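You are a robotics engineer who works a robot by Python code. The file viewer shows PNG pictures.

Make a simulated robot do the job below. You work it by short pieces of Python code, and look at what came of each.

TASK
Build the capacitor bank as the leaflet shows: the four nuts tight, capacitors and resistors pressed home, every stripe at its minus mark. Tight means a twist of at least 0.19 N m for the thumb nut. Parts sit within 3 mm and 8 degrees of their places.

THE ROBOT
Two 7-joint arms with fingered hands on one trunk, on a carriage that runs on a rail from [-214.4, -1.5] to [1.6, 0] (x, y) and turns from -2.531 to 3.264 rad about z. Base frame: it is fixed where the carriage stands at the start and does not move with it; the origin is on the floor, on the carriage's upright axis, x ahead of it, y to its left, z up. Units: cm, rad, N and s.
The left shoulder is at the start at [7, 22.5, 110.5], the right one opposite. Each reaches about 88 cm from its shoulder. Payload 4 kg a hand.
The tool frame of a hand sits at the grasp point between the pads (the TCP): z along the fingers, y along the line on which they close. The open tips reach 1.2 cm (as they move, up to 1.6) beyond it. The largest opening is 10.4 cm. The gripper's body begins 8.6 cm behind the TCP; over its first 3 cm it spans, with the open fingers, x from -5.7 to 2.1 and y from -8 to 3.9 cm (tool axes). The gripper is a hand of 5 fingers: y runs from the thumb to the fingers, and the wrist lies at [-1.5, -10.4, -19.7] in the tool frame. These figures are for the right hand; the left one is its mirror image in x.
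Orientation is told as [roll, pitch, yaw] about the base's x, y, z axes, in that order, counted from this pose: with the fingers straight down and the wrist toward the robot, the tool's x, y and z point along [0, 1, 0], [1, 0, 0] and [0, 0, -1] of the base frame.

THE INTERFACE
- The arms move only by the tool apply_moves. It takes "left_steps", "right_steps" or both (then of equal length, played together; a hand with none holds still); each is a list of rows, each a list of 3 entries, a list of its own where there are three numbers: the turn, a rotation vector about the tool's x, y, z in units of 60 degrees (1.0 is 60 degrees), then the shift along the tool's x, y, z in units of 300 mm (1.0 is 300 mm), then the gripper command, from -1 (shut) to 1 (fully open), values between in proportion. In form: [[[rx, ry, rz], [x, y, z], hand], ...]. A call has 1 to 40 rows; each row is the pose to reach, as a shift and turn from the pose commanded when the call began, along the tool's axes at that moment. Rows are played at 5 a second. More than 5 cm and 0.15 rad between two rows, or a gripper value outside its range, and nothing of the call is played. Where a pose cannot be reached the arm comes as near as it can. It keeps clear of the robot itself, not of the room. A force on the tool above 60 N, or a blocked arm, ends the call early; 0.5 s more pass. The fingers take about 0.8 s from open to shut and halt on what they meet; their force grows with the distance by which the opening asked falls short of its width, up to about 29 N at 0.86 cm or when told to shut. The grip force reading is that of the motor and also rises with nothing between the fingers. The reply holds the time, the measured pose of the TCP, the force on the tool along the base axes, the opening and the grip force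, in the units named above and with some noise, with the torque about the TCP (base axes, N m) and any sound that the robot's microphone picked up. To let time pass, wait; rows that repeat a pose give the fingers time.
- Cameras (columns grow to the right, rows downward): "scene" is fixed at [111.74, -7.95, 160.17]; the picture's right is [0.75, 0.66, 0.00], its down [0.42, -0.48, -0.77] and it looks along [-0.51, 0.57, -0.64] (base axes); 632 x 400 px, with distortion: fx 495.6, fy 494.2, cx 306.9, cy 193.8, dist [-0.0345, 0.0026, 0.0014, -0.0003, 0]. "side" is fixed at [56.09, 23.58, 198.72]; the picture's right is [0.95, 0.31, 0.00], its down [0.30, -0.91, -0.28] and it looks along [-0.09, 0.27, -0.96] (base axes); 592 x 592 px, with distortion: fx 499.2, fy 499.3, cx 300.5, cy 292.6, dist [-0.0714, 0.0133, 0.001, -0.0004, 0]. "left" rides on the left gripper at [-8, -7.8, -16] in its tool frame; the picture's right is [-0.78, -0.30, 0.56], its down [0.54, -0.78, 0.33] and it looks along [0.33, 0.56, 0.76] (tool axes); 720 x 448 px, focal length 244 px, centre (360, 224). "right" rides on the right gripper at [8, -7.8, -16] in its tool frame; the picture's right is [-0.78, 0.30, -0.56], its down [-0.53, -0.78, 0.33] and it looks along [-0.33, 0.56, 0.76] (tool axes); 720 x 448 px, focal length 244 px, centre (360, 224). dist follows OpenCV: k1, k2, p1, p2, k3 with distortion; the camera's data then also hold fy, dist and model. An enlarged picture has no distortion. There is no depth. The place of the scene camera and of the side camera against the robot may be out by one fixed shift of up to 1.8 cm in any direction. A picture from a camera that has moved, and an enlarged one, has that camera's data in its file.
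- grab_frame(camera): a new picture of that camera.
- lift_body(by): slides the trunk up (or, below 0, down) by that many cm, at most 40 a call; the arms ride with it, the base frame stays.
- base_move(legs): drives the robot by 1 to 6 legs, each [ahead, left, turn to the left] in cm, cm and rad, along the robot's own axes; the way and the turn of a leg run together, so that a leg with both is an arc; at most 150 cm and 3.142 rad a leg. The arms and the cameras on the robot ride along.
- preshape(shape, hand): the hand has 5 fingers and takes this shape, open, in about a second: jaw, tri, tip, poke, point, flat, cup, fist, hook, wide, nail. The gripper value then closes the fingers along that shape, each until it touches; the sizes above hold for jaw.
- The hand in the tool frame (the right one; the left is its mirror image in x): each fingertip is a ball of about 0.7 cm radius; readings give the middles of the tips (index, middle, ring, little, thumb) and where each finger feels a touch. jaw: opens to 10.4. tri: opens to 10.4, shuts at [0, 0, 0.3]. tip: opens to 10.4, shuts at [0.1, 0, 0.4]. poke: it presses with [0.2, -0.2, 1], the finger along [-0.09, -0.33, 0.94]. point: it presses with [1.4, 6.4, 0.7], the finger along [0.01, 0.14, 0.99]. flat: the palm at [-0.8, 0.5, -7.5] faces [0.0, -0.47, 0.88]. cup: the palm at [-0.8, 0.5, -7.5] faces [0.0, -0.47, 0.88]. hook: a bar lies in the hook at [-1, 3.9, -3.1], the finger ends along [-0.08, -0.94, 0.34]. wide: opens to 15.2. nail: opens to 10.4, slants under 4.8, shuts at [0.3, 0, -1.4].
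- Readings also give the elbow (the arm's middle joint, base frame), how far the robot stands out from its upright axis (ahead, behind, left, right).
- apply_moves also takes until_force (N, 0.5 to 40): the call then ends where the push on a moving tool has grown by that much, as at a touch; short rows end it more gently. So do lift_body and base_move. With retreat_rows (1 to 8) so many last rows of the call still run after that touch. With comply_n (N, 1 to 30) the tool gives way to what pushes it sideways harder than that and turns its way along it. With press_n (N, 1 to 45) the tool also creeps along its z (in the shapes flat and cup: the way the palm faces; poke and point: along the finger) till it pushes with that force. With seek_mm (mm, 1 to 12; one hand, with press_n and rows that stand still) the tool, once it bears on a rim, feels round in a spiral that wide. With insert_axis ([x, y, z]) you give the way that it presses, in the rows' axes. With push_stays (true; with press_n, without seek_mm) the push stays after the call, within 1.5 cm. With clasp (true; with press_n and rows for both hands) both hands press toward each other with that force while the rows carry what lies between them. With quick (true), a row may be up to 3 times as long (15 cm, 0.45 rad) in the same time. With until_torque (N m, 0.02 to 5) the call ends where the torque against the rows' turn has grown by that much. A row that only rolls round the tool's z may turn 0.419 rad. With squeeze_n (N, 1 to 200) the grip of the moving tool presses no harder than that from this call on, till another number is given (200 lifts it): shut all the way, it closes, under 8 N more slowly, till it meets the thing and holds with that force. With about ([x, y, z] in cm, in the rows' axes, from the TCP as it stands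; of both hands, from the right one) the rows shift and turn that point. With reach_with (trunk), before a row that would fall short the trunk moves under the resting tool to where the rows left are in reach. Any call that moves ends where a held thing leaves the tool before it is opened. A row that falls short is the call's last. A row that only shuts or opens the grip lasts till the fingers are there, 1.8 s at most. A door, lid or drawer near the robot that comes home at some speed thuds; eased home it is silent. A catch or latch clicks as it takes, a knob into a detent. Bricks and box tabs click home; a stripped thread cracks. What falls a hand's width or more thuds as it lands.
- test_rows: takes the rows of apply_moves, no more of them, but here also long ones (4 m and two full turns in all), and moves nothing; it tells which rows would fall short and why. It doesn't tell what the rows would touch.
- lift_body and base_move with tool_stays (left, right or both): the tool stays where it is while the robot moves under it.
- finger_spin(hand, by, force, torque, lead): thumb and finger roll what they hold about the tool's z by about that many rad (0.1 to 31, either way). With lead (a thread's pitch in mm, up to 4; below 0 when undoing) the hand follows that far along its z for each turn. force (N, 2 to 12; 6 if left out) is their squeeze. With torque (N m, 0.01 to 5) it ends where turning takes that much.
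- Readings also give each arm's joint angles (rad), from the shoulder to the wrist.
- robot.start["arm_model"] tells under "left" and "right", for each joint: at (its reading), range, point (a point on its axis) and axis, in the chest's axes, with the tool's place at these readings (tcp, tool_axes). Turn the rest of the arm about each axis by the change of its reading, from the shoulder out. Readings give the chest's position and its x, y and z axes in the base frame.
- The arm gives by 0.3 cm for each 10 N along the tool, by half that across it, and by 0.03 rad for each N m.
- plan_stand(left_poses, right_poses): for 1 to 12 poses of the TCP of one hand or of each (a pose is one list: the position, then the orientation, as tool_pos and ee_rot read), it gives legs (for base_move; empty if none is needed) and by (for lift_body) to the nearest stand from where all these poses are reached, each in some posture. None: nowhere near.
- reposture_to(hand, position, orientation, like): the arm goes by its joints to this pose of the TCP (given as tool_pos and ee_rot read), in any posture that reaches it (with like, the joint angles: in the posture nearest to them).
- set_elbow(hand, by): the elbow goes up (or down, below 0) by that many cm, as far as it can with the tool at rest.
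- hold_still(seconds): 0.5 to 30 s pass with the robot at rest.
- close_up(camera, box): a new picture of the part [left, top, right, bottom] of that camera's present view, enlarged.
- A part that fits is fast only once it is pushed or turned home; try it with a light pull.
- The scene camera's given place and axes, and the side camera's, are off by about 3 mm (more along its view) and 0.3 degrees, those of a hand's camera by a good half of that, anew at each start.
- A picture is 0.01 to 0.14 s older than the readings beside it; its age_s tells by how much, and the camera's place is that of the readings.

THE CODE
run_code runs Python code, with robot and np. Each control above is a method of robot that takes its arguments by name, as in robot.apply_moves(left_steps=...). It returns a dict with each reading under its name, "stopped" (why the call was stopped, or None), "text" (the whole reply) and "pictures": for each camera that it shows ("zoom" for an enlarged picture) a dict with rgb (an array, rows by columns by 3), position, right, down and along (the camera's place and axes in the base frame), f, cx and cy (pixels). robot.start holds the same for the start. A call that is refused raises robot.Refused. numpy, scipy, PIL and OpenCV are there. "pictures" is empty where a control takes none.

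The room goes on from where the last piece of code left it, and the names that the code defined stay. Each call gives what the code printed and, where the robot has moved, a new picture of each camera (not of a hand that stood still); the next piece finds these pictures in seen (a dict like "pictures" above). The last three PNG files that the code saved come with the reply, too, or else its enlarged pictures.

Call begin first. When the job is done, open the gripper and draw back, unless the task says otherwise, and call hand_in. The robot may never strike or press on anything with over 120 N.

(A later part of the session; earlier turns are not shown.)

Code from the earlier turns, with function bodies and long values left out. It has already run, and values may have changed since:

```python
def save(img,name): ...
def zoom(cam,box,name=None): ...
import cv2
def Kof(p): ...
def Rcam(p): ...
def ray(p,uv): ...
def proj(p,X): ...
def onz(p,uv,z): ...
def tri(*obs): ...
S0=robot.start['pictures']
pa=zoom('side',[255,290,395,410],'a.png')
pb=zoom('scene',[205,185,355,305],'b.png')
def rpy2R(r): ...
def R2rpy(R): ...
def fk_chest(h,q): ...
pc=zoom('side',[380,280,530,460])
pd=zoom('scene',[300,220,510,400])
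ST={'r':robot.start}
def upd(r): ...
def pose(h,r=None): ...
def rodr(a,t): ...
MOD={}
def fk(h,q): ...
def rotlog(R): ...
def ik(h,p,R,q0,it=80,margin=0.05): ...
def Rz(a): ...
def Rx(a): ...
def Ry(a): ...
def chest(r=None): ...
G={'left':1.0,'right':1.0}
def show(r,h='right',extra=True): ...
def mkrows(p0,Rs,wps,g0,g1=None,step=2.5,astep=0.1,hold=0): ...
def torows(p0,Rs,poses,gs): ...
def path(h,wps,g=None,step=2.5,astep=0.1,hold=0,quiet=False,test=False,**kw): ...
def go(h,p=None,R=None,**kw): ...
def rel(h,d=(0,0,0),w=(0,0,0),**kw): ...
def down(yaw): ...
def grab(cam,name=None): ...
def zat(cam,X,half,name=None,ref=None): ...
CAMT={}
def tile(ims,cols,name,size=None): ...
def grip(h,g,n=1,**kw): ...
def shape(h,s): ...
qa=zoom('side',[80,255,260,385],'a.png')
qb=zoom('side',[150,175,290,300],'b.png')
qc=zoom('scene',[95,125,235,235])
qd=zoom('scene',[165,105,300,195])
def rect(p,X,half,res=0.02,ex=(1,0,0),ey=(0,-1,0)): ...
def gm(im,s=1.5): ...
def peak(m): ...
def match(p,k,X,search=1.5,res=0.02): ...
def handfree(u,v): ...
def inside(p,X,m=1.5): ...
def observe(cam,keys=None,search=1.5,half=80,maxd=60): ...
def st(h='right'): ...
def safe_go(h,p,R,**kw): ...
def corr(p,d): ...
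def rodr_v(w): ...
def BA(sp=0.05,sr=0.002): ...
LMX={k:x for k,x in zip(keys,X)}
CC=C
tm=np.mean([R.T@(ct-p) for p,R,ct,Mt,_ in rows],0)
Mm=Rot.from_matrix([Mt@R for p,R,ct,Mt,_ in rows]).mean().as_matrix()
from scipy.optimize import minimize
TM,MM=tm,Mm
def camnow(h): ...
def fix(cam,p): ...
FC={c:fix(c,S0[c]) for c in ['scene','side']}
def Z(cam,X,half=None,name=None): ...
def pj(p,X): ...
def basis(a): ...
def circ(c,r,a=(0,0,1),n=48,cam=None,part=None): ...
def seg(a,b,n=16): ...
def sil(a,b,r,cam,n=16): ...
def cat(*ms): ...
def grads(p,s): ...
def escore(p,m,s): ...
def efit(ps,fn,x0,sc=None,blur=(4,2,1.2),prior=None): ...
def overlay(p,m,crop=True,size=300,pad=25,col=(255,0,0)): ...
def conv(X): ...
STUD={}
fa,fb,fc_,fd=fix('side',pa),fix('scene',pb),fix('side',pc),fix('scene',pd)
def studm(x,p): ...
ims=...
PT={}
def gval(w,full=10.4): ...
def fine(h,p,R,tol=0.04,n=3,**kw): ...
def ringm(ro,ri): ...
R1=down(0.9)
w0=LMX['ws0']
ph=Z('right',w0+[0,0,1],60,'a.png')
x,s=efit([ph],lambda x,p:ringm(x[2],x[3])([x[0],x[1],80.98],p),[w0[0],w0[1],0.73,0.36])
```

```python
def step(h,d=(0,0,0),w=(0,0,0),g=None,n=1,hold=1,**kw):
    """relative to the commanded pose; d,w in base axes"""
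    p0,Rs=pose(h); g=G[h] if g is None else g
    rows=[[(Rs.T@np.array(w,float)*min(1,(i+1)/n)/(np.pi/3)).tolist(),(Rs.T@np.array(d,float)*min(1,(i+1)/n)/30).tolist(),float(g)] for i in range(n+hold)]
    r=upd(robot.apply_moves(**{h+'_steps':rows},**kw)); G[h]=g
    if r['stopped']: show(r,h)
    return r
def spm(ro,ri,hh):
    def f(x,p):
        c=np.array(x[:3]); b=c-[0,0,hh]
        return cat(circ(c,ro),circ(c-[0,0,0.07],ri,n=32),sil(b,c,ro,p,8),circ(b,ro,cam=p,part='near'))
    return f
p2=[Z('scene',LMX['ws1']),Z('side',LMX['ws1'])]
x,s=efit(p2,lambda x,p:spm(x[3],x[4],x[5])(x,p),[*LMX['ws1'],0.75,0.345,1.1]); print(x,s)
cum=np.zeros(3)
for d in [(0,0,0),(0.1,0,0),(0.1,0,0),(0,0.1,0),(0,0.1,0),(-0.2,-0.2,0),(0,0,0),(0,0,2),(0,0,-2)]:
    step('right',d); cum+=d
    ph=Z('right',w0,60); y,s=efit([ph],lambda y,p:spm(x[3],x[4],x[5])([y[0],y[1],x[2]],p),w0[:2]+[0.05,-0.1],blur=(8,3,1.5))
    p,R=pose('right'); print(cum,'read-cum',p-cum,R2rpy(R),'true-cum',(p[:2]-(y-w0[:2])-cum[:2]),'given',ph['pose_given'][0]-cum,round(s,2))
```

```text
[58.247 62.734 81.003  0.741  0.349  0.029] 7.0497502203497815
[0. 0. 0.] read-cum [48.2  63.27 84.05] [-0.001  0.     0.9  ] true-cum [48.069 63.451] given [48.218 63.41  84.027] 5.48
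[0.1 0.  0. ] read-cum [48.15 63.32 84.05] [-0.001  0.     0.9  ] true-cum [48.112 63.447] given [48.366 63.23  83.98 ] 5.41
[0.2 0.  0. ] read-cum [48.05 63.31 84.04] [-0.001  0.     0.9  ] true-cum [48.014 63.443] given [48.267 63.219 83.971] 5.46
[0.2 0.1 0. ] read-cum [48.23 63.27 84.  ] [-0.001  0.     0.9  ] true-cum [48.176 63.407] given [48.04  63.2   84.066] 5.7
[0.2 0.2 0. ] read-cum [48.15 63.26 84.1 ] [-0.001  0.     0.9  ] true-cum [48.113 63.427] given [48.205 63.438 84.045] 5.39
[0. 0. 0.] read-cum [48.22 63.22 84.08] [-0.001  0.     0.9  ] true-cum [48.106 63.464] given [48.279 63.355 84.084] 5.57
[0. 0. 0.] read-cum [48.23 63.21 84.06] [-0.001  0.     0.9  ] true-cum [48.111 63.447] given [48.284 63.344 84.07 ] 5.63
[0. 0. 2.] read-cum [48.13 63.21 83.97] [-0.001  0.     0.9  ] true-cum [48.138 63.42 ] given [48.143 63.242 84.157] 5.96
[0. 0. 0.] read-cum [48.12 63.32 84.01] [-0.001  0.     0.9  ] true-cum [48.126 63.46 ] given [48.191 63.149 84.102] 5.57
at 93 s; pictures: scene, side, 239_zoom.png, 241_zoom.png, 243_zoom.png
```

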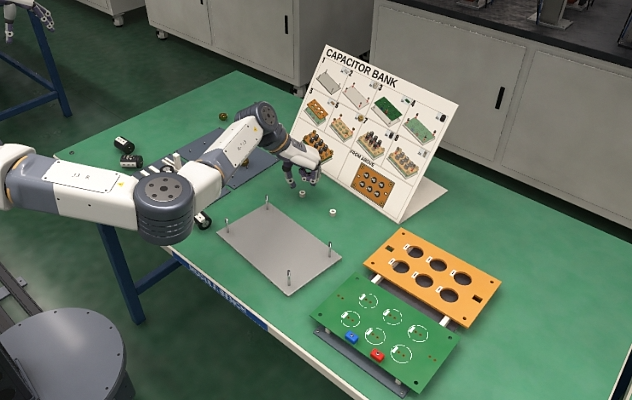

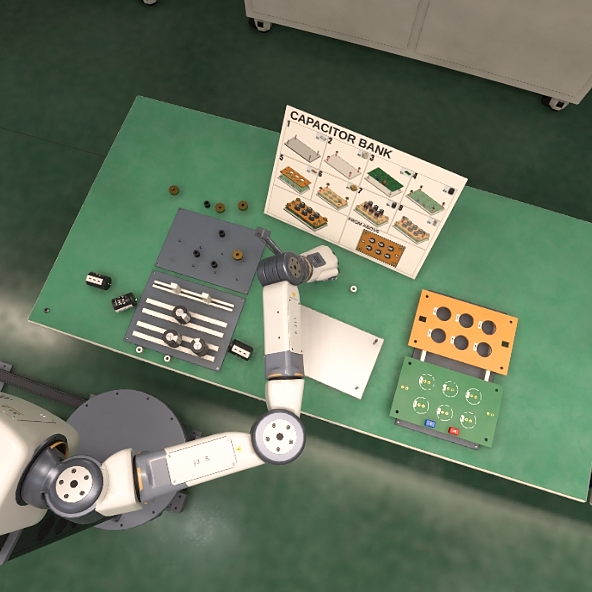

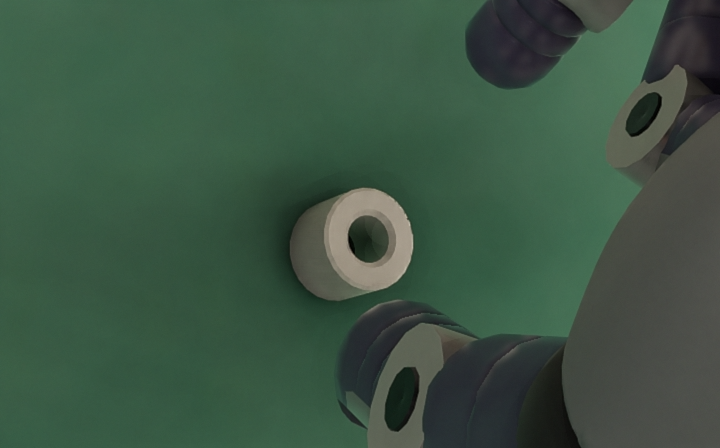

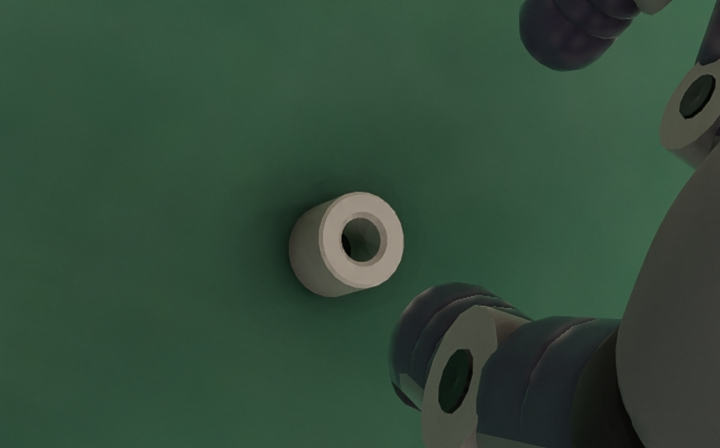

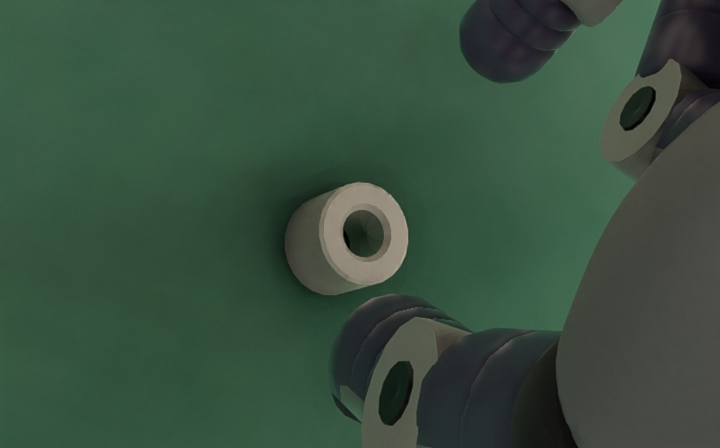

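```python
EP={}
def rawpose(h,r=None):
    r=r or ST['r']; return np.array(r[h+'_tool_pos'],float), rpy2R(r[h+'_ee_rot'])
def pose(h,r=None):
    if r is not None or h not in EP: return rawpose(h,r)
    return EP[h][0].copy(),EP[h][1].copy()
def upd(r,h=None,pred=None,dist=0):
    if 'right_tool_pos' not in r: return r
    ST['r']=r
    for hh in ['left','right']:
        p,R=rawpose(hh)
        if hh not in EP: EP[hh]=(p,R,1); continue
        pp,RR,n=EP[hh]
        if hh==h and pred is not None:
            pp,RR=pred; n=min(n,4 if dist<3 else (1.5 if dist<12 else 0.3))
            if r['stopped']: n=0
            k=1/(n+1)
        else: k=0.1
        if np.linalg.norm(p-pp)>0.25 or np.linalg.norm(rotlog(RR.T@R))>0.012: k=1;n=0
        EP[hh]=(pp+k*(p-pp),RR@rodr_v(max(k,0.5)*rotlog(RR.T@R)),n+(hh==h or n==0))
    return r
def play(h,poses,g=None,**kw):
    p0,Rs=pose(h); gs=[G[h] if g is None else g]*len(poses) if (g is None or np.isscalar(g)) else list(g)
    pc,Rc=p0,Rs; end=poses[-1]
    while poses:
        ch,poses=poses[:40],poses[40:]; gc,gs=gs[:40],gs[40:]
        r=robot.apply_moves(**{h+'_steps':torows(pc,Rc,ch,gc)},**kw); G[h]=gc[-1]; pc,Rc=ch[-1]
        if r['stopped']: break
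    return upd(r,h,end,np.linalg.norm(end[0]-p0)+20*np.linalg.norm(rotlog(Rs.T@end[1])))
def path(h,wps,g=None,step=2.5,astep=0.1,hold=1,quiet=False,test=False,**kw):
    p0,Rs=pose(h); wps=[(np.array(p,float),R) for p,R in wps]
    if test:
        poses=mkrows(p0,Rs,wps,None,step=5,astep=0.15); k=int(np.ceil(len(poses)/39))
        t=robot.test_rows(**{h+'_steps':torows(p0,Rs,poses[::k]+[poses[-1]],[G[h]]*99)})['text']
        ok=t.startswith('every row is in reach')
        if not ok or not quiet: print(t)
        return ok
    r=play(h,mkrows(p0,Rs,wps,None,step=step,astep=astep,hold=hold),g,**kw)
    if not quiet or r['stopped']: show(r,h)
    return r
def tpath(h,wps,**kw):
    if not path(h,wps,test=True,quiet=True): raise RuntimeError('unreachable')
    return path(h,wps,**kw)
def show(r,h='right'):
    p,R=rawpose(h,r)
    s=f"t={r['time']} {h} p={p} rpy={np.array(r[h+'_ee_rot'])} F={r.get(h+'_mean force',r[h+'_contact_force'])} T={r[h+'_torque']} w={r[h+'_gripper_width']} gf={r[h+'_finger_force']}"
    if r.get('stopped'): s+=f"\n   STOPPED: {r['stopped']}"
    known=('time','left_','right_','trunk travel','robot x','stands out','chest ','right joints allow','left joints allow')
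    oth=[l for l in r['text'].split('\n') if l and not l.startswith(known) and l!=r.get('stopped')]
    oth+=[l for l in r['text'].split('\n') if l.startswith(h+'_') and l.split(':')[0][len(h)+1:] not in ('tool_pos','ee_rot','contact_force','mean force','torque','gripper_width','finger_force','shape','fingertips','joint angles','elbow')]
    if oth: s+='\n   '+' | '.join(oth)
    print(s)
H='right'
def still(t=0.6,quiet=False):
    r=upd(robot.hold_still(seconds=t))
    if not quiet: show(r)
    return r
def tips(h='right'): return np.array(ST['r'][h+'_fingertips'])
upd(ST['r'])
WSP=spm(0.745,0.345,1.05)
ph=Z('right',w0,60); y,s=efit([ph],lambda y,p:WSP([y[0],y[1],81.0],p),w0[:2]+[0.05,-0.1],blur=(8,3,1.5)); print(y,s)
go(H,[y[0],y[1],81.8],R1,step=1)
r=rel(H,[0,0,-1.2],step=0.1,until_force=2.0); r=still(); print(tips())
Z('scene',w0,None,'a.png');Z('right',w0,None,'b.png');
```

```text
[48.084 63.11 ] 5.449555690313891
t=94.1 right p=[47.96 62.98 81.75] rpy=[-0.001  0.     0.9  ] F=[0.0, -0.7, -0.1] T=[0.01, -0.02, 0.02] w=3.37 gf=0.2
t=96.4 right p=[48.05 63.03 81.23] rpy=[-0.001  0.     0.9  ] F=[0.4, 0.1, 1.2] T=[0.0, -0.03, -0.05] w=3.37 gf=0.1
   STOPPED: stopped in row 9 (right hand): the force on the tool changed by as much as was asked; the commanded pose now lies on the row's line, as far along as the tool got
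   right_touch: [[0.26, 2.62, 1.23], -, -, -, -]
t=97.0 right p=[48.07 63.03 81.23] rpy=[-0.001  0.     0.9  ] F=[-0.2, -0.19, 0.48] T=[-0.02, -0.04, 0.02] w=3.42 gf=0.1
   right_touch: [[0.27, 2.59, 1.34], -, -, -, -]
[[ 0.04  2.42  0.44]
 [-0.97 -0.42 -4.72]
 [-2.48 -0.64 -5.54]
 [-3.55 -0.81 -6.25]
 [ 0.02 -2.52  0.27]]
at 97 s; pictures: scene, right, side, a.png, b.png
```

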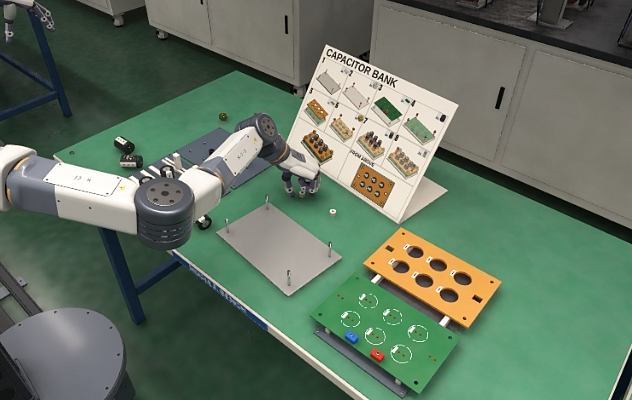

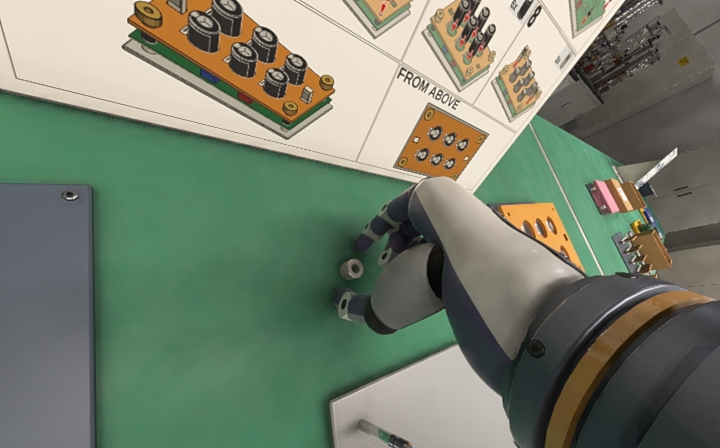

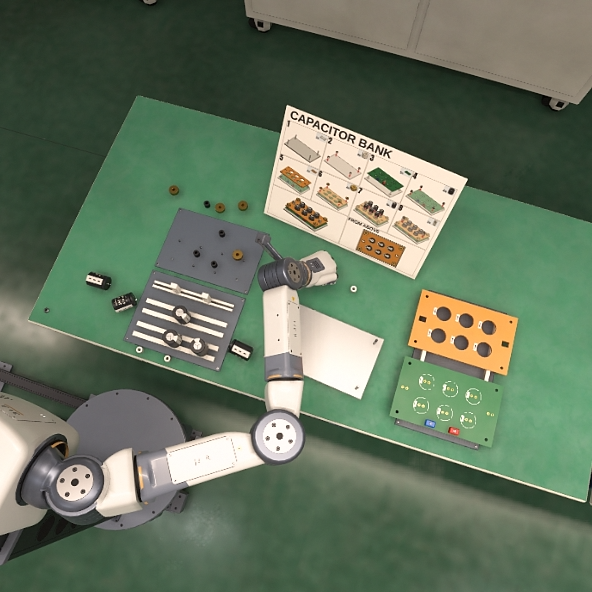

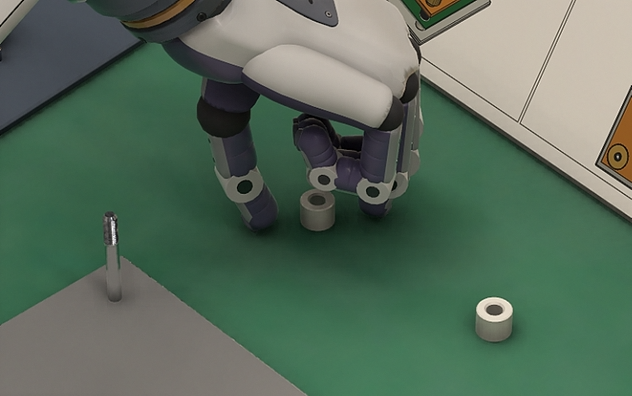

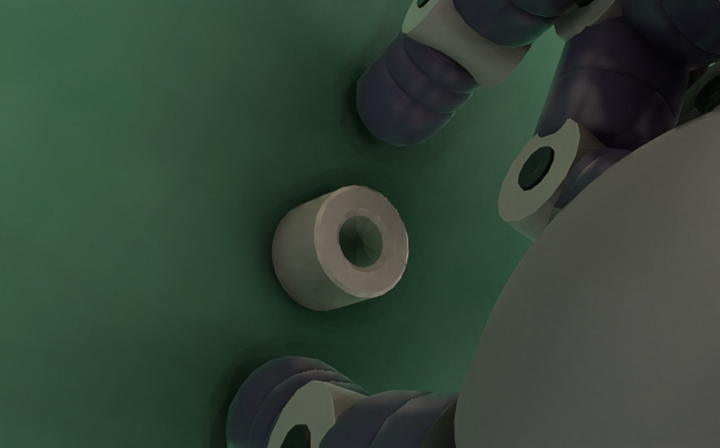

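```python
step(H,[0,0,0.05])
r=grip(H,-1,squeeze_n=5); r=still(); print(tips())
Z('right',w0,None,'a.png')
step(H,[0,0,3],n=5); r=still(); print(tips())
ph=Z('right',pose(H)[0],None,'b.png'); ps=Z('scene',pose(H)[0],None,'c.png')
```

```text
t=99.8 right p=[48.19 63.02 81.36] rpy=[-0.001  0.     0.9  ] F=[-0.05, -0.34, 1.4] T=[0.01, 0.0, 0.01] w=0.47 gf=5.0
   right_touch: [[0.09, 0.34, 0.49], -, -, -, [0.0, -1.04, 0.28]]
[[ 0.09  0.86  0.52]
 [-0.86 -0.27 -5.66]
 [-2.52 -0.68 -6.41]
 [-3.6  -0.61 -6.93]
 [ 0.1  -1.6   0.32]]
t=101.7 right p=[48.04 63.02 84.31] rpy=[-0.001  0.     0.9  ] F=[0.27, -0.59, 0.08] T=[0.03, 0.0, 0.0] w=0.47 gf=5.4
   right_touch: [[0.11, 0.44, 0.46], -, -, -, [0.0, -1.11, 0.34]]
[[ 0.09  0.86  0.52]
 [-0.86 -0.27 -5.66]
 [-2.52 -0.68 -6.41]
 [-3.69 -0.63 -6.92]
 [ 0.1  -1.6   0.32]]
at 102 s; pictures: scene, right, side, a.png, b.png, c.png
```

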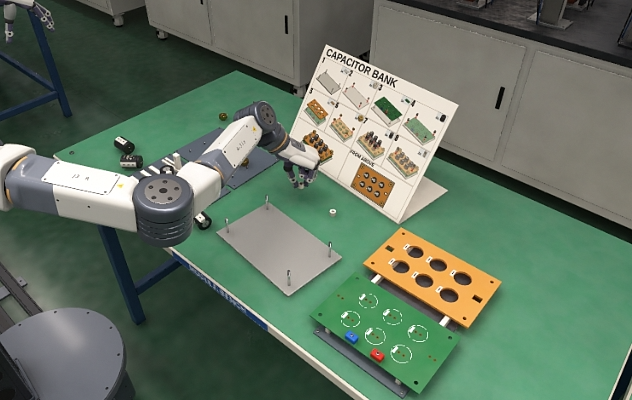

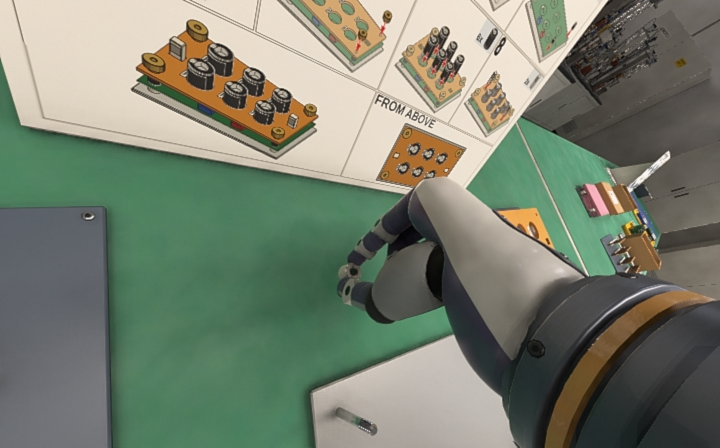

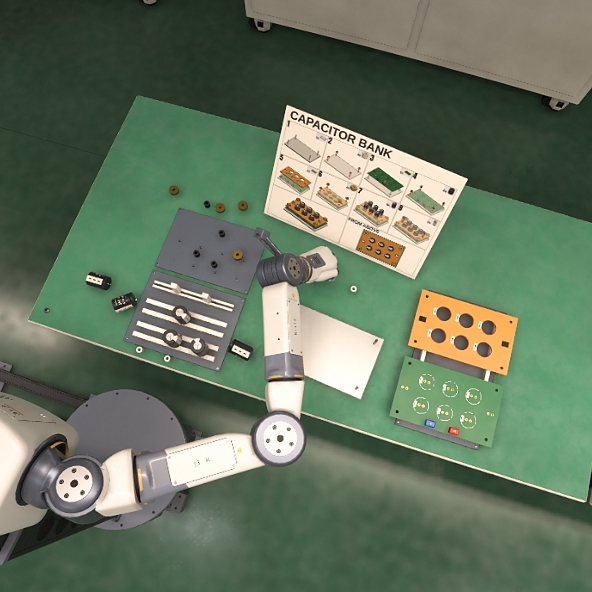

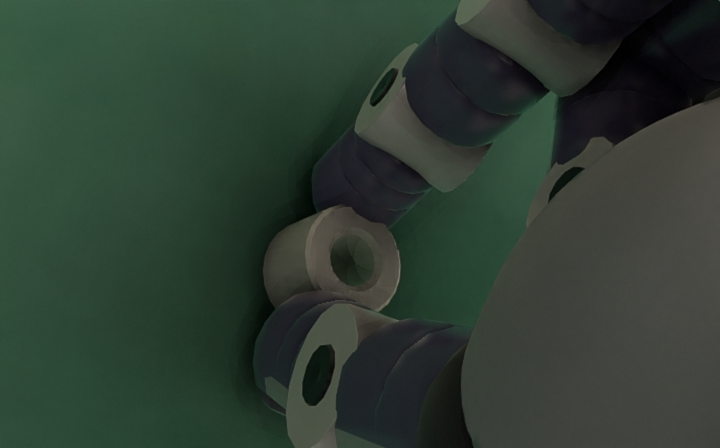

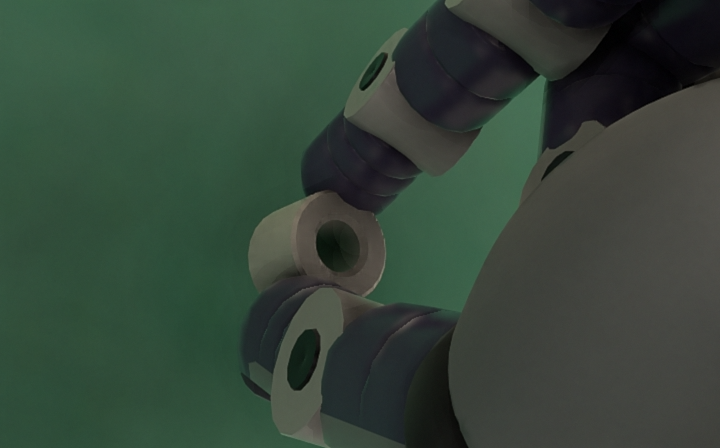

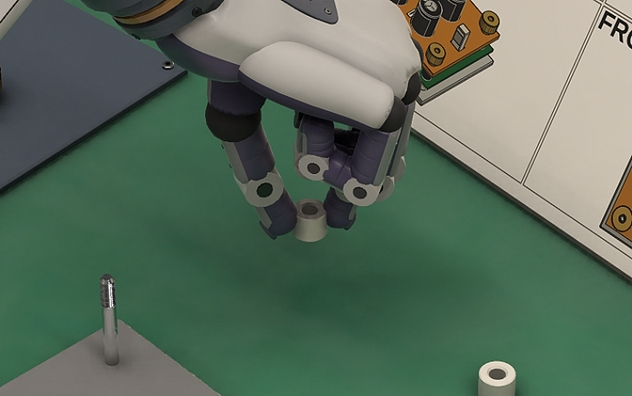

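```python
def tubem(ro,ri,hh,bottom=True):
    def f(x,p):
        c=np.array(x[:3]); a=np.array([x[3],x[4],1.]) if len(x)>3 else np.array([0,0,1.]); a/=np.linalg.norm(a); b=c-a*hh
        ms=[circ(c-a*0.03,ro,a),circ(c-a*0.07,ri,a,n=32),sil(b,c,ro,p,8)]
        if bottom: ms.append(circ(b+a*0.03,ro,a,cam=p,part='near'))
        return cat(*ms)
    return f
WSP=tubem(0.745,0.345,1.1)
p,R=pose(H); c0=p+R@[0.05,-0.37,0.3]
x,s=efit([ph,ps],WSP,[*c0,0,0],blur=(5,2.5,1.3)); print(x,s,R.T@(x[:3]-p))
ims=[overlay(q,WSP(x,q),size=400) for q in(ph,ps)]
off=R.T@(x[:3]-p)
S=STUD['BL']
tgt=np.array([S[0],S[1],85.12+1.1+0.5])-R1@off
path(H,[(p+[0,0,4],R1),(tgt+[0,0,1.5],R1),(tgt,R1)],step=1.5)
ph=Z('right',pose(H)[0]+[0,0,-1]); ps=Z('scene',pose(H)[0])
p,R=pose(H); x,s=efit([ph,ps],WSP,[*(p+R@off),x[3],x[4]],blur=(4,2.5,1.3)); print(x,s,R.T@(x[:3]-p))
ims+=[overlay(q,cat(WSP(x,q),studm(S,q)),size=400) for q in(ph,ps)]
tile(ims,2,'a.png')
```

```text
[47.906 62.843 83.855  0.057  0.025] 2.705596117900271 [-0.014 -0.204  0.446]
t=104.3 right p=[46.01 53.35 87.2 ] rpy=[-0.001  0.     0.9  ] F=[-0.3, 0.0, -0.1] T=[-0.01, -0.01, 0.06] w=0.47 gf=5.1
   right_touch: [[0.08, 0.43, 0.53], -, -, -, [0.03, -1.02, 0.25]]
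[45.784 53.201 86.838  0.044  0.035] 3.000182031868743 [ 0.034 -0.247  0.345]
at 104 s; pictures: scene, right, side, a.png
```

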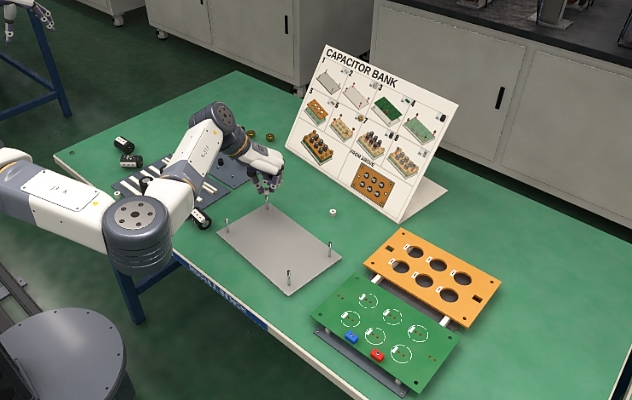

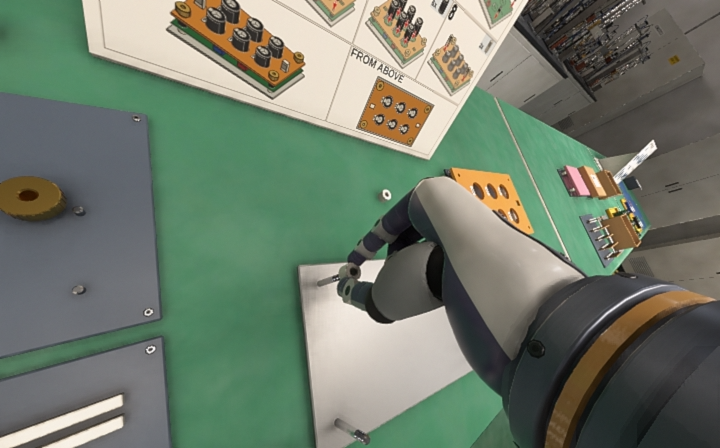

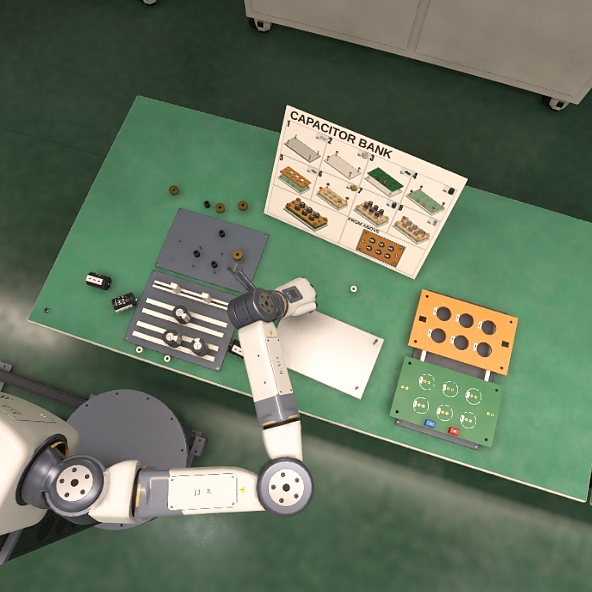

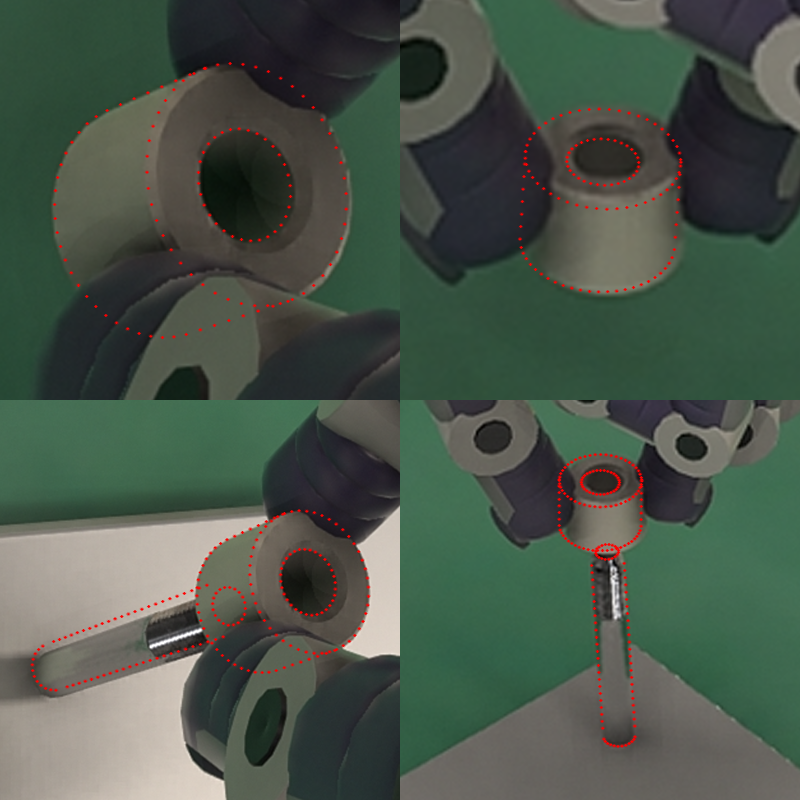

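```python
step(H,[0.06,0.03,0])
r=step(H,[0,0,-2.0],n=14,until_force=3); show(r)
if not r['stopped']:
    r=step(H,[0,0,-2.4],n=12,until_force=3); show(r)
Z('right',pose(H)[0],None,'a.png'); Z('scene',pose(H)[0],None,'b.png');
```

```text
t=108.0 right p=[46.05 53.44 85.21] rpy=[-0.001  0.     0.9  ] F=[-0.5, -1.4, 1.2] T=[-0.01, -0.01, 0.0] w=0.71 gf=5.1
   right_touch: [[0.15, 0.32, 0.48], -, -, -, [0.11, -1.14, 0.25]]
t=110.8 right p=[46.14 53.3  82.76] rpy=[-0.001  0.     0.9  ] F=[-1.3, -1.5, 0.1] T=[-0.02, 0.0, 0.03] w=0.52 gf=5.1
   right_touch: [[0.11, 0.33, 0.59], -, -, -, [-0.03, -1.14, 0.41]]
at 111 s; pictures: scene, right, side, a.png, b.png
```

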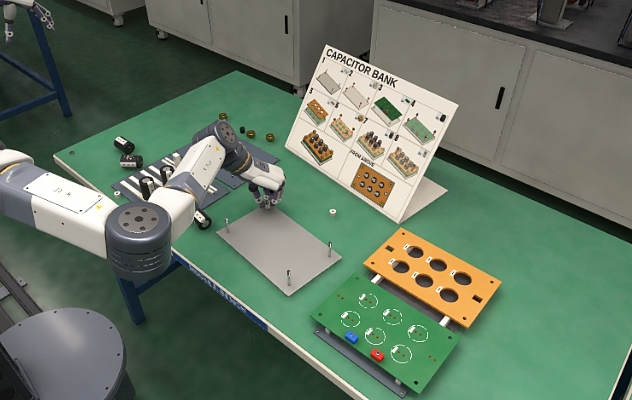

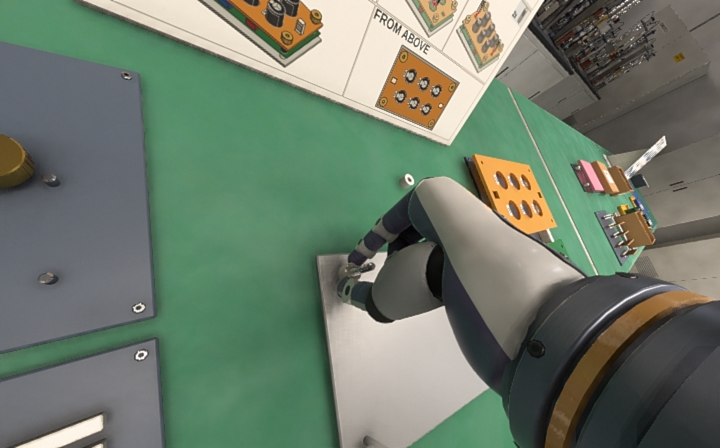

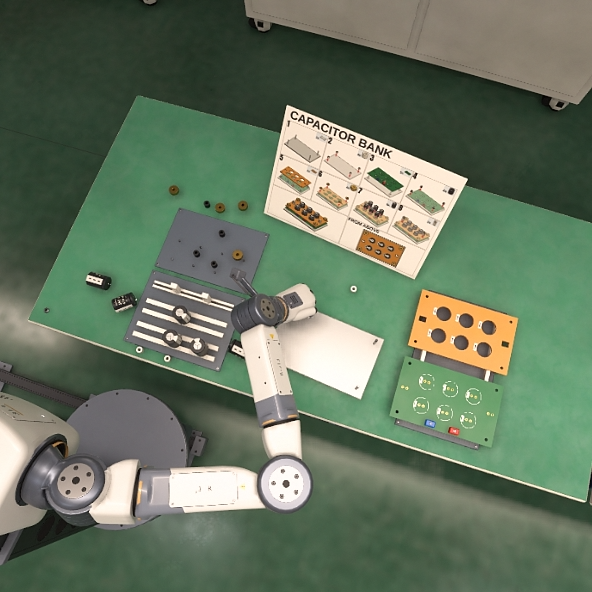

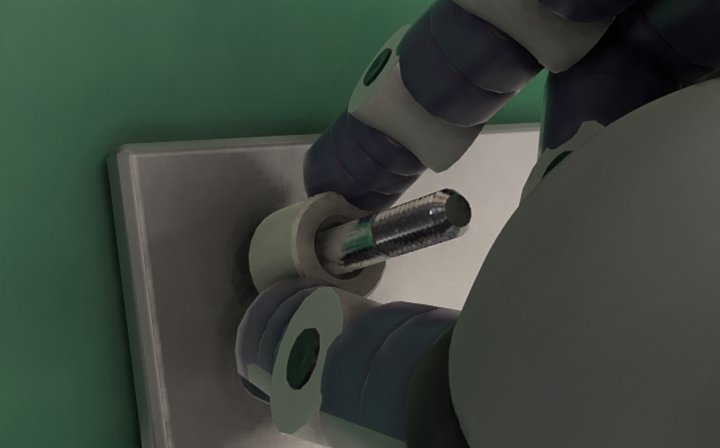

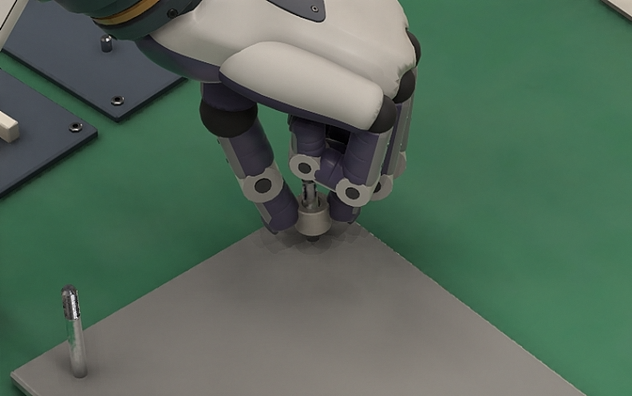

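```python
r=step(H,[-0.05,-0.08,-0.55],n=4,until_force=3); show(r)
grip(H,gval(3.0),n=2); step(H,[0,0,7],n=6)
def find_tube(c,model,cams=('scene','side'),blur=(6,3,1.3),fixz=False):
    ps=[Z(k,c) for k in cams]
    if fixz: x,s=efit(ps,lambda y,p:model([y[0],y[1],c[2]],p),c[:2],blur=blur); x=np.r_[x,c[2]]
    else: x,s=efit(ps,model,c,blur=blur)
    return x,s,[overlay(q,model(x,q),size=250) for q in ps]
def pick_tube(c,model,R,zg,wopen=3.0,sq=5,yoff=-0.0,via=None,lift=3):
    p,_=pose(H); zt=max(p[2],90)
    wps=[([p[0],p[1],zt],_)]+(via or [])+[([c[0],c[1],zt],R),([c[0],c[1],zg+2.0],R)]
    tpath(H,wps,g=gval(wopen),quiet=True)
    x,s,ims=find_tube(np.array(c,float),model,('right',),blur=(8,3,1.5),fixz=True); print('seen',x-c,round(s,2))
    assert np.linalg.norm(x-c)<0.4
    t=np.array([x[0],x[1],zg])-R@[0.05,yoff,0]
    r=go(H,t,R,step=0.5,quiet=True,until_force=4)
    grip(H,-1,squeeze_n=sq); r=still(0.5); 
    step(H,[0,0,lift],n=5); r=still(0.5); print(tips()[[0,4]].tolist())
    return ims
c=np.array([58.247,62.734,81.0])
ims=pick_tube(c,WSP,R1,81.3,yoff=-0.15)
def inhand(model,off,tilt=(0,0),cams=('right','scene')):
    p,R=pose(H); c=p+R@off; ps=[Z(k,c) for k in cams]
    pr=lambda y:0.3*np.sum(((y[:3]-c)/0.3)**2)
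    x,s=efit(ps,model,[*c,*tilt],blur=(5,2.5,1.3),prior=pr); o=R.T@(x[:3]-p); print('in hand',o,'tilt',x[3:],round(s,2))
    return o,x,[overlay(q,model(x,q),size=250) for q in ps]
off,x,i2=inhand(WSP,[0.05,-0.25,0.33]); tile(ims+i2,3,'a.png')
```

```text
t=112.0 right p=[46.12 53.44 82.27] rpy=[-0.001  0.     0.9  ] F=[-1.0, 0.9, 0.2] T=[-0.02, 0.0, 0.03] w=0.52 gf=4.8
   right_touch: [[0.14, 0.34, 0.5], -, -, -, [-0.04, -1.1, 0.41]]
seen [ 0.03  -0.086  0.   ] 5.27
t=121.4 right p=[58.27 62.74 81.34] rpy=[0.006 0.001 0.901] F=[-0.13, -0.03, -0.17] T=[-0.01, 0.0, -0.01] w=1.1 gf=5.2
   right_touch: [[0.19, 0.41, 0.41], -, -, -, [0.0, -0.99, 0.38]]
t=123.3 right p=[58.23 62.64 84.34] rpy=[0.006 0.001 0.901] F=[0.25, -0.28, -0.09] T=[-0.04, -0.01, 0.02] w=1.02 gf=5.1
   right_touch: [[0.09, 0.47, 0.44], -, -, -, [-0.02, -0.98, 0.34]]
[[0.07, 0.93, 0.39], [-0.07, -1.63, 0.37]]
in hand [-0.038 -0.177  0.365] tilt [0.018 0.009] 2.81
at 123 s; pictures: scene, right, side, a.png
```

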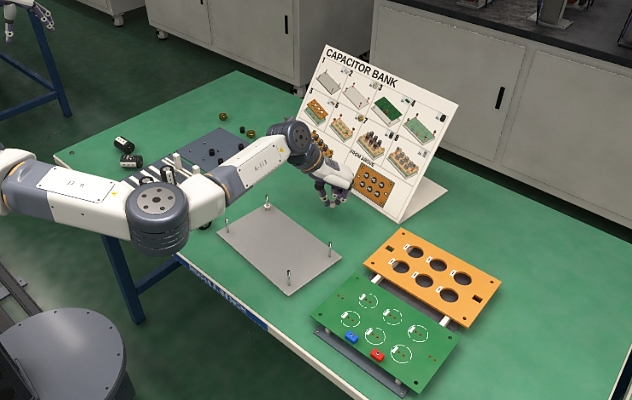

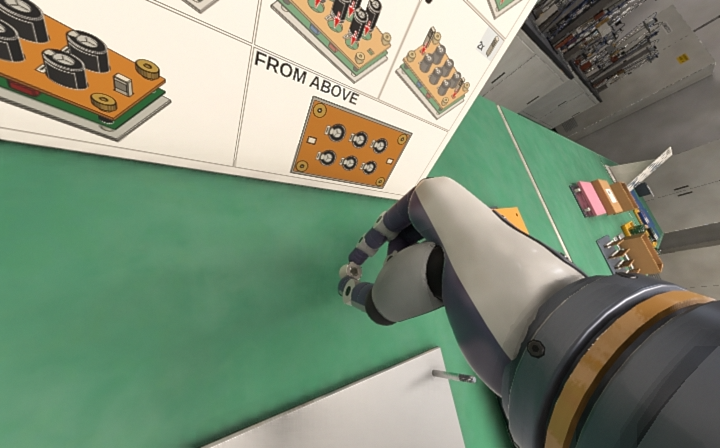

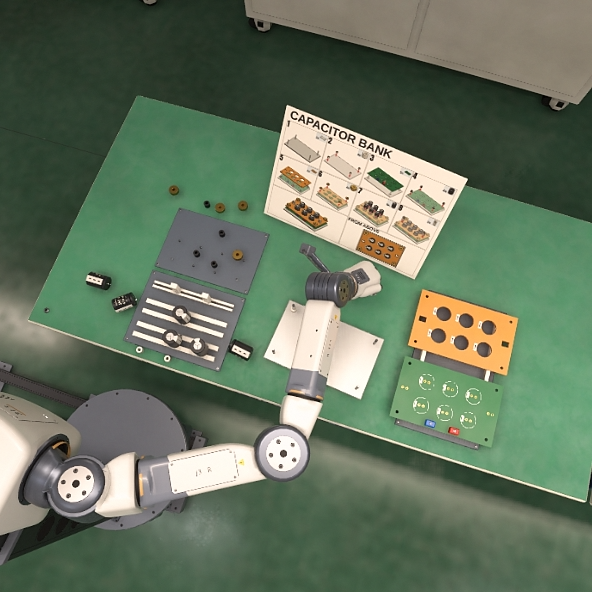

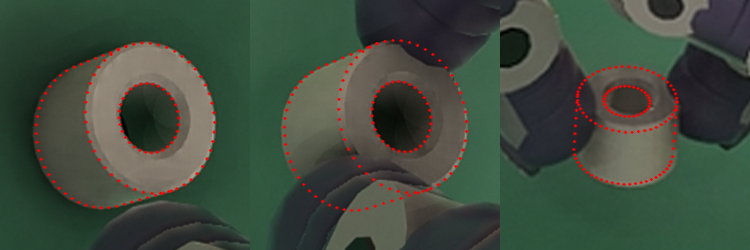

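```python
def studtop(x,p,L=4.3):
    c=np.array([x[0],x[1],85.12]); return cat(sil(c-[0,0,L],c-[0,0,0.3],0.3,p,24),circ(c,0.2,n=24))
def shiftcam(p,d):
    p['position']=p['position']+d; return p
def align_stud(k,model,off,hh,R,gap=1.6,L=4.3,tilt=(0,0),cams=('right','scene')):
    S=STUD[k]; ims=[]
    ph=Z('right',[S[0],S[1],85.5]); 
    y,s=efit([ph],lambda y,p:studtop(y,p,L),S[:2],blur=(8,3,1.5)); e=np.r_[S[:2]-y,0]; print('stud in hand cam: err',e,round(s,2))
    shiftcam(ph,e); p,Rr=pose(H); c=p+e+Rr@off
    ps=[ph]+[Z(cm,c) for cm in cams[1:]]
    x,s=efit(ps,model,[*c,*tilt],blur=(4,2.5,1.3),prior=lambda y:0.3*np.sum(((y[:3]-c)/0.3)**2))
    a=np.r_[x[3:5],1]; a/=np.linalg.norm(a); b=x[:3]-a*hh
    d=S[:2]-b[:2]; print('part',x,round(s,2),'bottom',b,'corr',d)
    ims=[overlay(q,cat(model(x,q),studtop(S,q,L)),size=350) for q in ps]
    return d,b,x,ims
def over_stud(k,off,hh,R,gap=1.6,zt=91):
    S=STUD[k]; p,Rr=pose(H); t=np.array([S[0],S[1],85.12+gap+hh])-R@off
    tpath(H,[([p[0],p[1],max(zt,p[2])],Rr),([t[0],t[1],max(zt,t[2])],R),(t,R)],quiet=True,step=2)
def drop_on(d,b,zrel,wopen=3.0,up=7):
    step(H,[d[0],d[1],85.5-b[2]],n=3)
    r=step(H,[0,0,-1.6],n=12,until_force=3); show(r)
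    if r['stopped']: return False
    dz=zrel-83.9
    if dz<0:
        r=step(H,[0,0,dz],n=int(np.ceil(-dz/0.2)),until_force=3); show(r)
        if r['stopped']: return False
    grip(H,gval(wopen),n=2); step(H,[0,0,up],n=6); return True
over_stud('BR',off,1.1,R1)
d,b,x,ims=align_stud('BR',WSP,off,1.1,R1); tile(ims,2,'a.png')
if np.linalg.norm(d)<0.25: print(drop_on(d,b,80.9))
```

```text
stud in hand cam: err [0.014 0.065 0.   ] 4.8
part [66.713 51.414 87.936  0.028  0.04 ] 2.96 bottom [66.682 51.37  86.837] corr [ 0.054 -0.144]
t=130.6 right p=[66.94 51.31 85.3 ] rpy=[-0.004  0.001  0.901] F=[-0.2, -0.6, 0.7] T=[0.01, 0.03, 0.01] w=1.0 gf=5.5
   right_touch: [[0.09, 0.5, 0.45], -, -, -, [-0.02, -1.01, 0.36]]
t=134.0 right p=[66.84 51.37 82.28] rpy=[-0.004  0.001  0.901] F=[0.8, -0.5, 0.6] T=[0.01, 0.03, 0.02] w=1.01 gf=4.7
   right_touch: [[0.07, 0.5, 0.34], -, -, -, [0.03, -0.94, 0.29]]
True
at 137 s; pictures: scene, right, side, a.png
```

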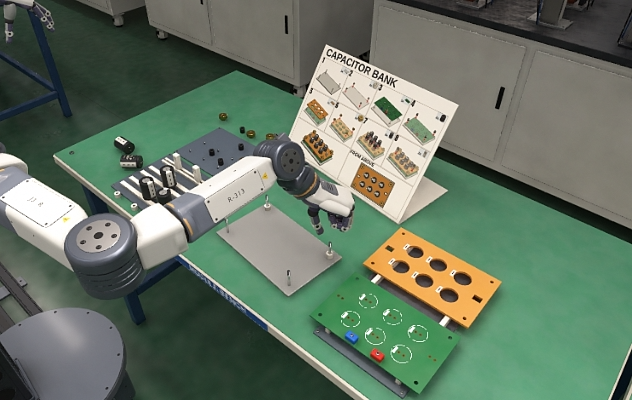

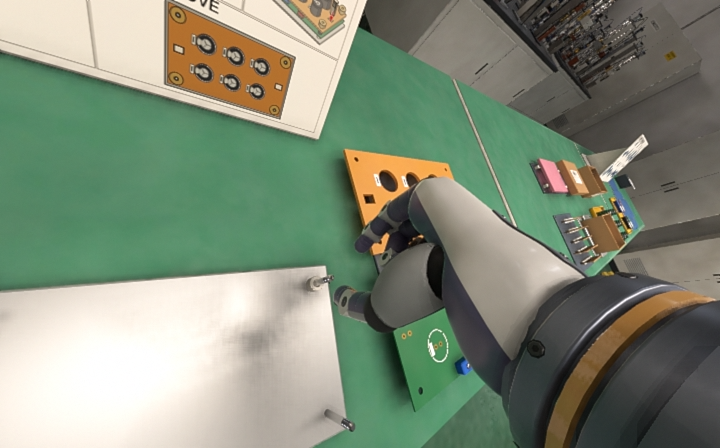

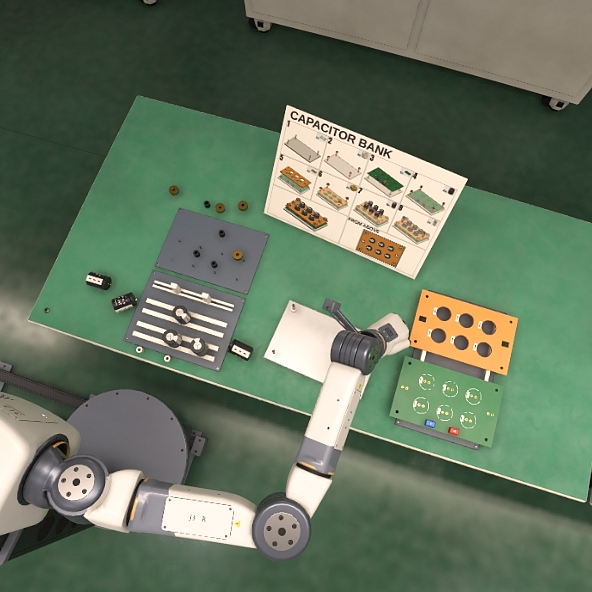

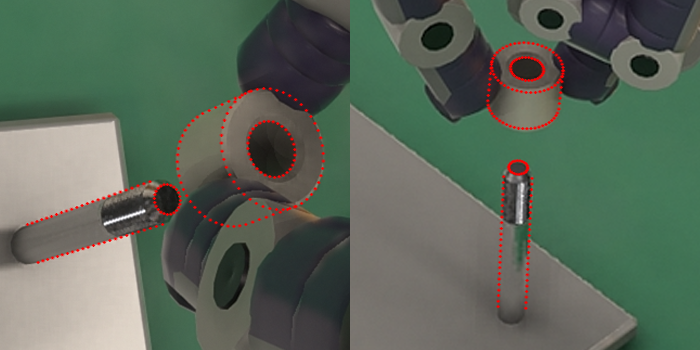

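```python
fqa,fqb,fqc,fqd=fix('side',qa),fix('side',qb),fix('scene',qc),fix('scene',qd)
go(H,[78,30,100],down(0.7),quiet=True)
fe=fix('scene',zoom('scene',[95,125,235,235]))
for n,a,b in [('capA',(248,203),(299,348)),('capB',(312,243),(388,377)),('capC',(323,160),(330,270)),('res0',(356,108),(312,183)),('res1',(427,152),(414,214)),('ws2',(145,246),(198,390)),('ws3',(206,290),(290,418)),
   ('rail0L',(156,208),(175,343)),('rail0R',(335,339),(441,430)),('rail1L',(188,190),(189,310)),('rail1R',(368,319),(455,395)),('rail2L',(227,169),(207,268)),('rail2R',(407,295),(470,351)),('rail3L',(257,152),(220,237)),('rail3R',(439,275),(483,319)),('rackFL',(121,216),(144,361)),('rackFR',(335,379),(461,463))]:
    PT[n],e=tri((fe,a),(fqa,b)); print(n,PT[n],e)
for n,a,b in [('n0',(275,44),(100,94)),('n1',(396,122),(297,170)),('n2',(480,136),(394,161)),('n3',(365,241),(372,369)),('b0',(359,101),(241,153)),('b1',(354,175),(304,276)),('b2',(225,198),(197,361)),('b3',(264,240),(272,406)),('peg',(380,271),(398,393)),('peg2',(316,310),(368,471))]:
    PT[n],e=tri((fqd,a),(fqb,b)); print(n,PT[n],e)
print('edge',onz(fqa,(0,352),79.95),onz(fqa,(590,545),79.95))
def feas(h,p,R,head=None,cz=None,cxy=None,seeds=None):
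    c,Cm=chest()
    if head is not None: Cm=Rz(head)
    c=np.array([*(c[:2] if cxy is None else cxy),c[2] if cz is None else cz])
    pl,Rl=Cm.T@(np.array(p,float)-c),Cm.T@R; out=[]; rg=MOD[h][4]
    for s in seeds or [[1.2,1.3,-0.9,1.5,1.2,-1.3,0.5],[1.8,1.0,-1.6,1.8,1.0,-1.3,0.8],[0.5,1.0,-0.2,1.8,1.3,-1.3,0.3],[1.0,0.5,-0.7,1.8,0.3,-1.3,1.5],[1.0,1.5,-0.7,1.5,2.2,-1.3,-1.0]]:
        q,e=ik(h,pl,Rl,s)
        if e<0.05: out.append((round(float(np.min(np.minimum(q-rg[:,0],rg[:,1]-q))),2),q.round(2),(c+Cm@fk(h,q)[2][3]).round(0)))
    return max(out,key=lambda o:o[0]) if out else None
for head in [1.49,0.9,0.3]:
  for cz in [110,125,138]:
    for yaw in [0,0.3]:
        print(head,cz,yaw,feas('right',[21,32.5,81.3],down(yaw),head,cz))
```

```text
capA [21.205 36.974 85.804] [0.07, 0.07]
capB [28.082 37.078 86.022] [0.052, 0.052]
capC [21.261 42.987 86.04 ] [0.007, 0.007]
res0 [17.355 48.702 85.566] [0.06, 0.06]
res1 [25.285 48.827 85.489] [0.067, 0.067]
ws2 [13.786 32.344 80.79 ] [0.03, 0.03]
ws3 [21.011 32.517 80.824] [0.041, 0.041]
rail0L [10.86  35.071 80.986] [0.006, 0.006]
rail0R [31.927 35.115 81.244] [0.009, 0.009]
rail1L [10.894 37.692 81.1  ] [0.014, 0.014]
rail1R [31.954 37.797 81.214] [0.056, 0.056]
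rail2L [10.86  41.044 81.083] [0.031, 0.031]
rail2R [31.771 41.19  80.998] [0.11, 0.11]
rail3L [10.914 43.584 81.235] [0.01, 0.01]
rail3R [31.9   43.776 81.167] [0.055, 0.055]
rackFL [ 9.003 33.193 80.38 ] [0.042, 0.042]
rackFR [33.947 33.402 80.169] [0.016, 0.016]
n0 [ 5.76  74.062 81.49 ] [0.047, 0.047]
n1 [19.164 73.007 81.367] [0.018, 0.018]
n2 [24.666 75.371 81.512] [0.023, 0.023]
n3 [28.206 61.936 82.026] [0.033, 0.033]
b0 [15.523 73.008 81.453] [0.02, 0.02]
b1 [22.249 66.394 81.884] [0.04, 0.04]
b2 [18.131 59.266 81.908] [0.032, 0.032]
b3 [23.378 57.972 81.905] [0.006, 0.006]
peg [29.962 61.371 80.922] [0.008, 0.008]
peg2 [29.945 56.206 80.911] [0.005, 0.005]
edge [-1.665 30.479 79.95 ] [44.84  30.805 79.95 ]
1.49 110 0 None
1.49 110 0.3 None
1.49 125 0 (0.06, array([-0.26, -0.35, -0.3 ,  2.04, -1.09, -1.81,  1.41]), array([12., -0., 94.]))
1.49 125 0.3 (0.06, array([-0.37, -0.34, -0.31,  2.13, -1.04, -1.6 ,  1.17]), array([12., -3., 95.]))
1.49 138 0 (0.18, array([-0.12,  0.06, -0.55,  1.67, -0.6 , -1.82,  1.98]), array([ 25.,   3., 104.]))
1.49 138 0.3 (0.28, array([-0.12,  0.21, -0.69,  1.75, -0.53, -1.73,  1.87]), array([ 30.,   2., 105.]))
0.9 110 0 (0.1, array([ 1.67, -0.14, -1.92,  1.87,  1.41, -1.82,  2.9 ]), array([ 39.,  22., 113.]))
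0.9 110 0.3 (0.25, array([ 1.7 , -0.1 , -1.94,  1.99,  1.25, -1.76,  2.7 ]), array([ 40.,  21., 113.]))
0.9 125 0 (0.17, array([ 1.23, -0.13, -2.02,  1.64,  0.98, -1.83,  2.83]), array([ 38.,  20., 113.]))
0.9 125 0.3 (0.18, array([ 1.18, -0.04, -2.  ,  1.76,  0.74, -1.82,  2.57]), array([ 40.,  18., 111.]))
0.9 138 0 (0.25, array([ 0.76, -0.09, -1.85,  1.27,  0.44, -1.76,  2.54]), array([ 34.,  12., 113.]))
0.9 138 0.3 (0.34, array([ 0.79, -0.02, -1.92,  1.39,  0.33, -1.67,  2.37]), array([ 36.,  12., 114.]))
0.3 110 0 None
0.3 110 0.3 None
0.3 125 0 None
0.3 125 0.3 None
0.3 138 0 None
0.3 138 0.3 None
at 140 s; pictures: scene, right, side, 296_zoom.png
```

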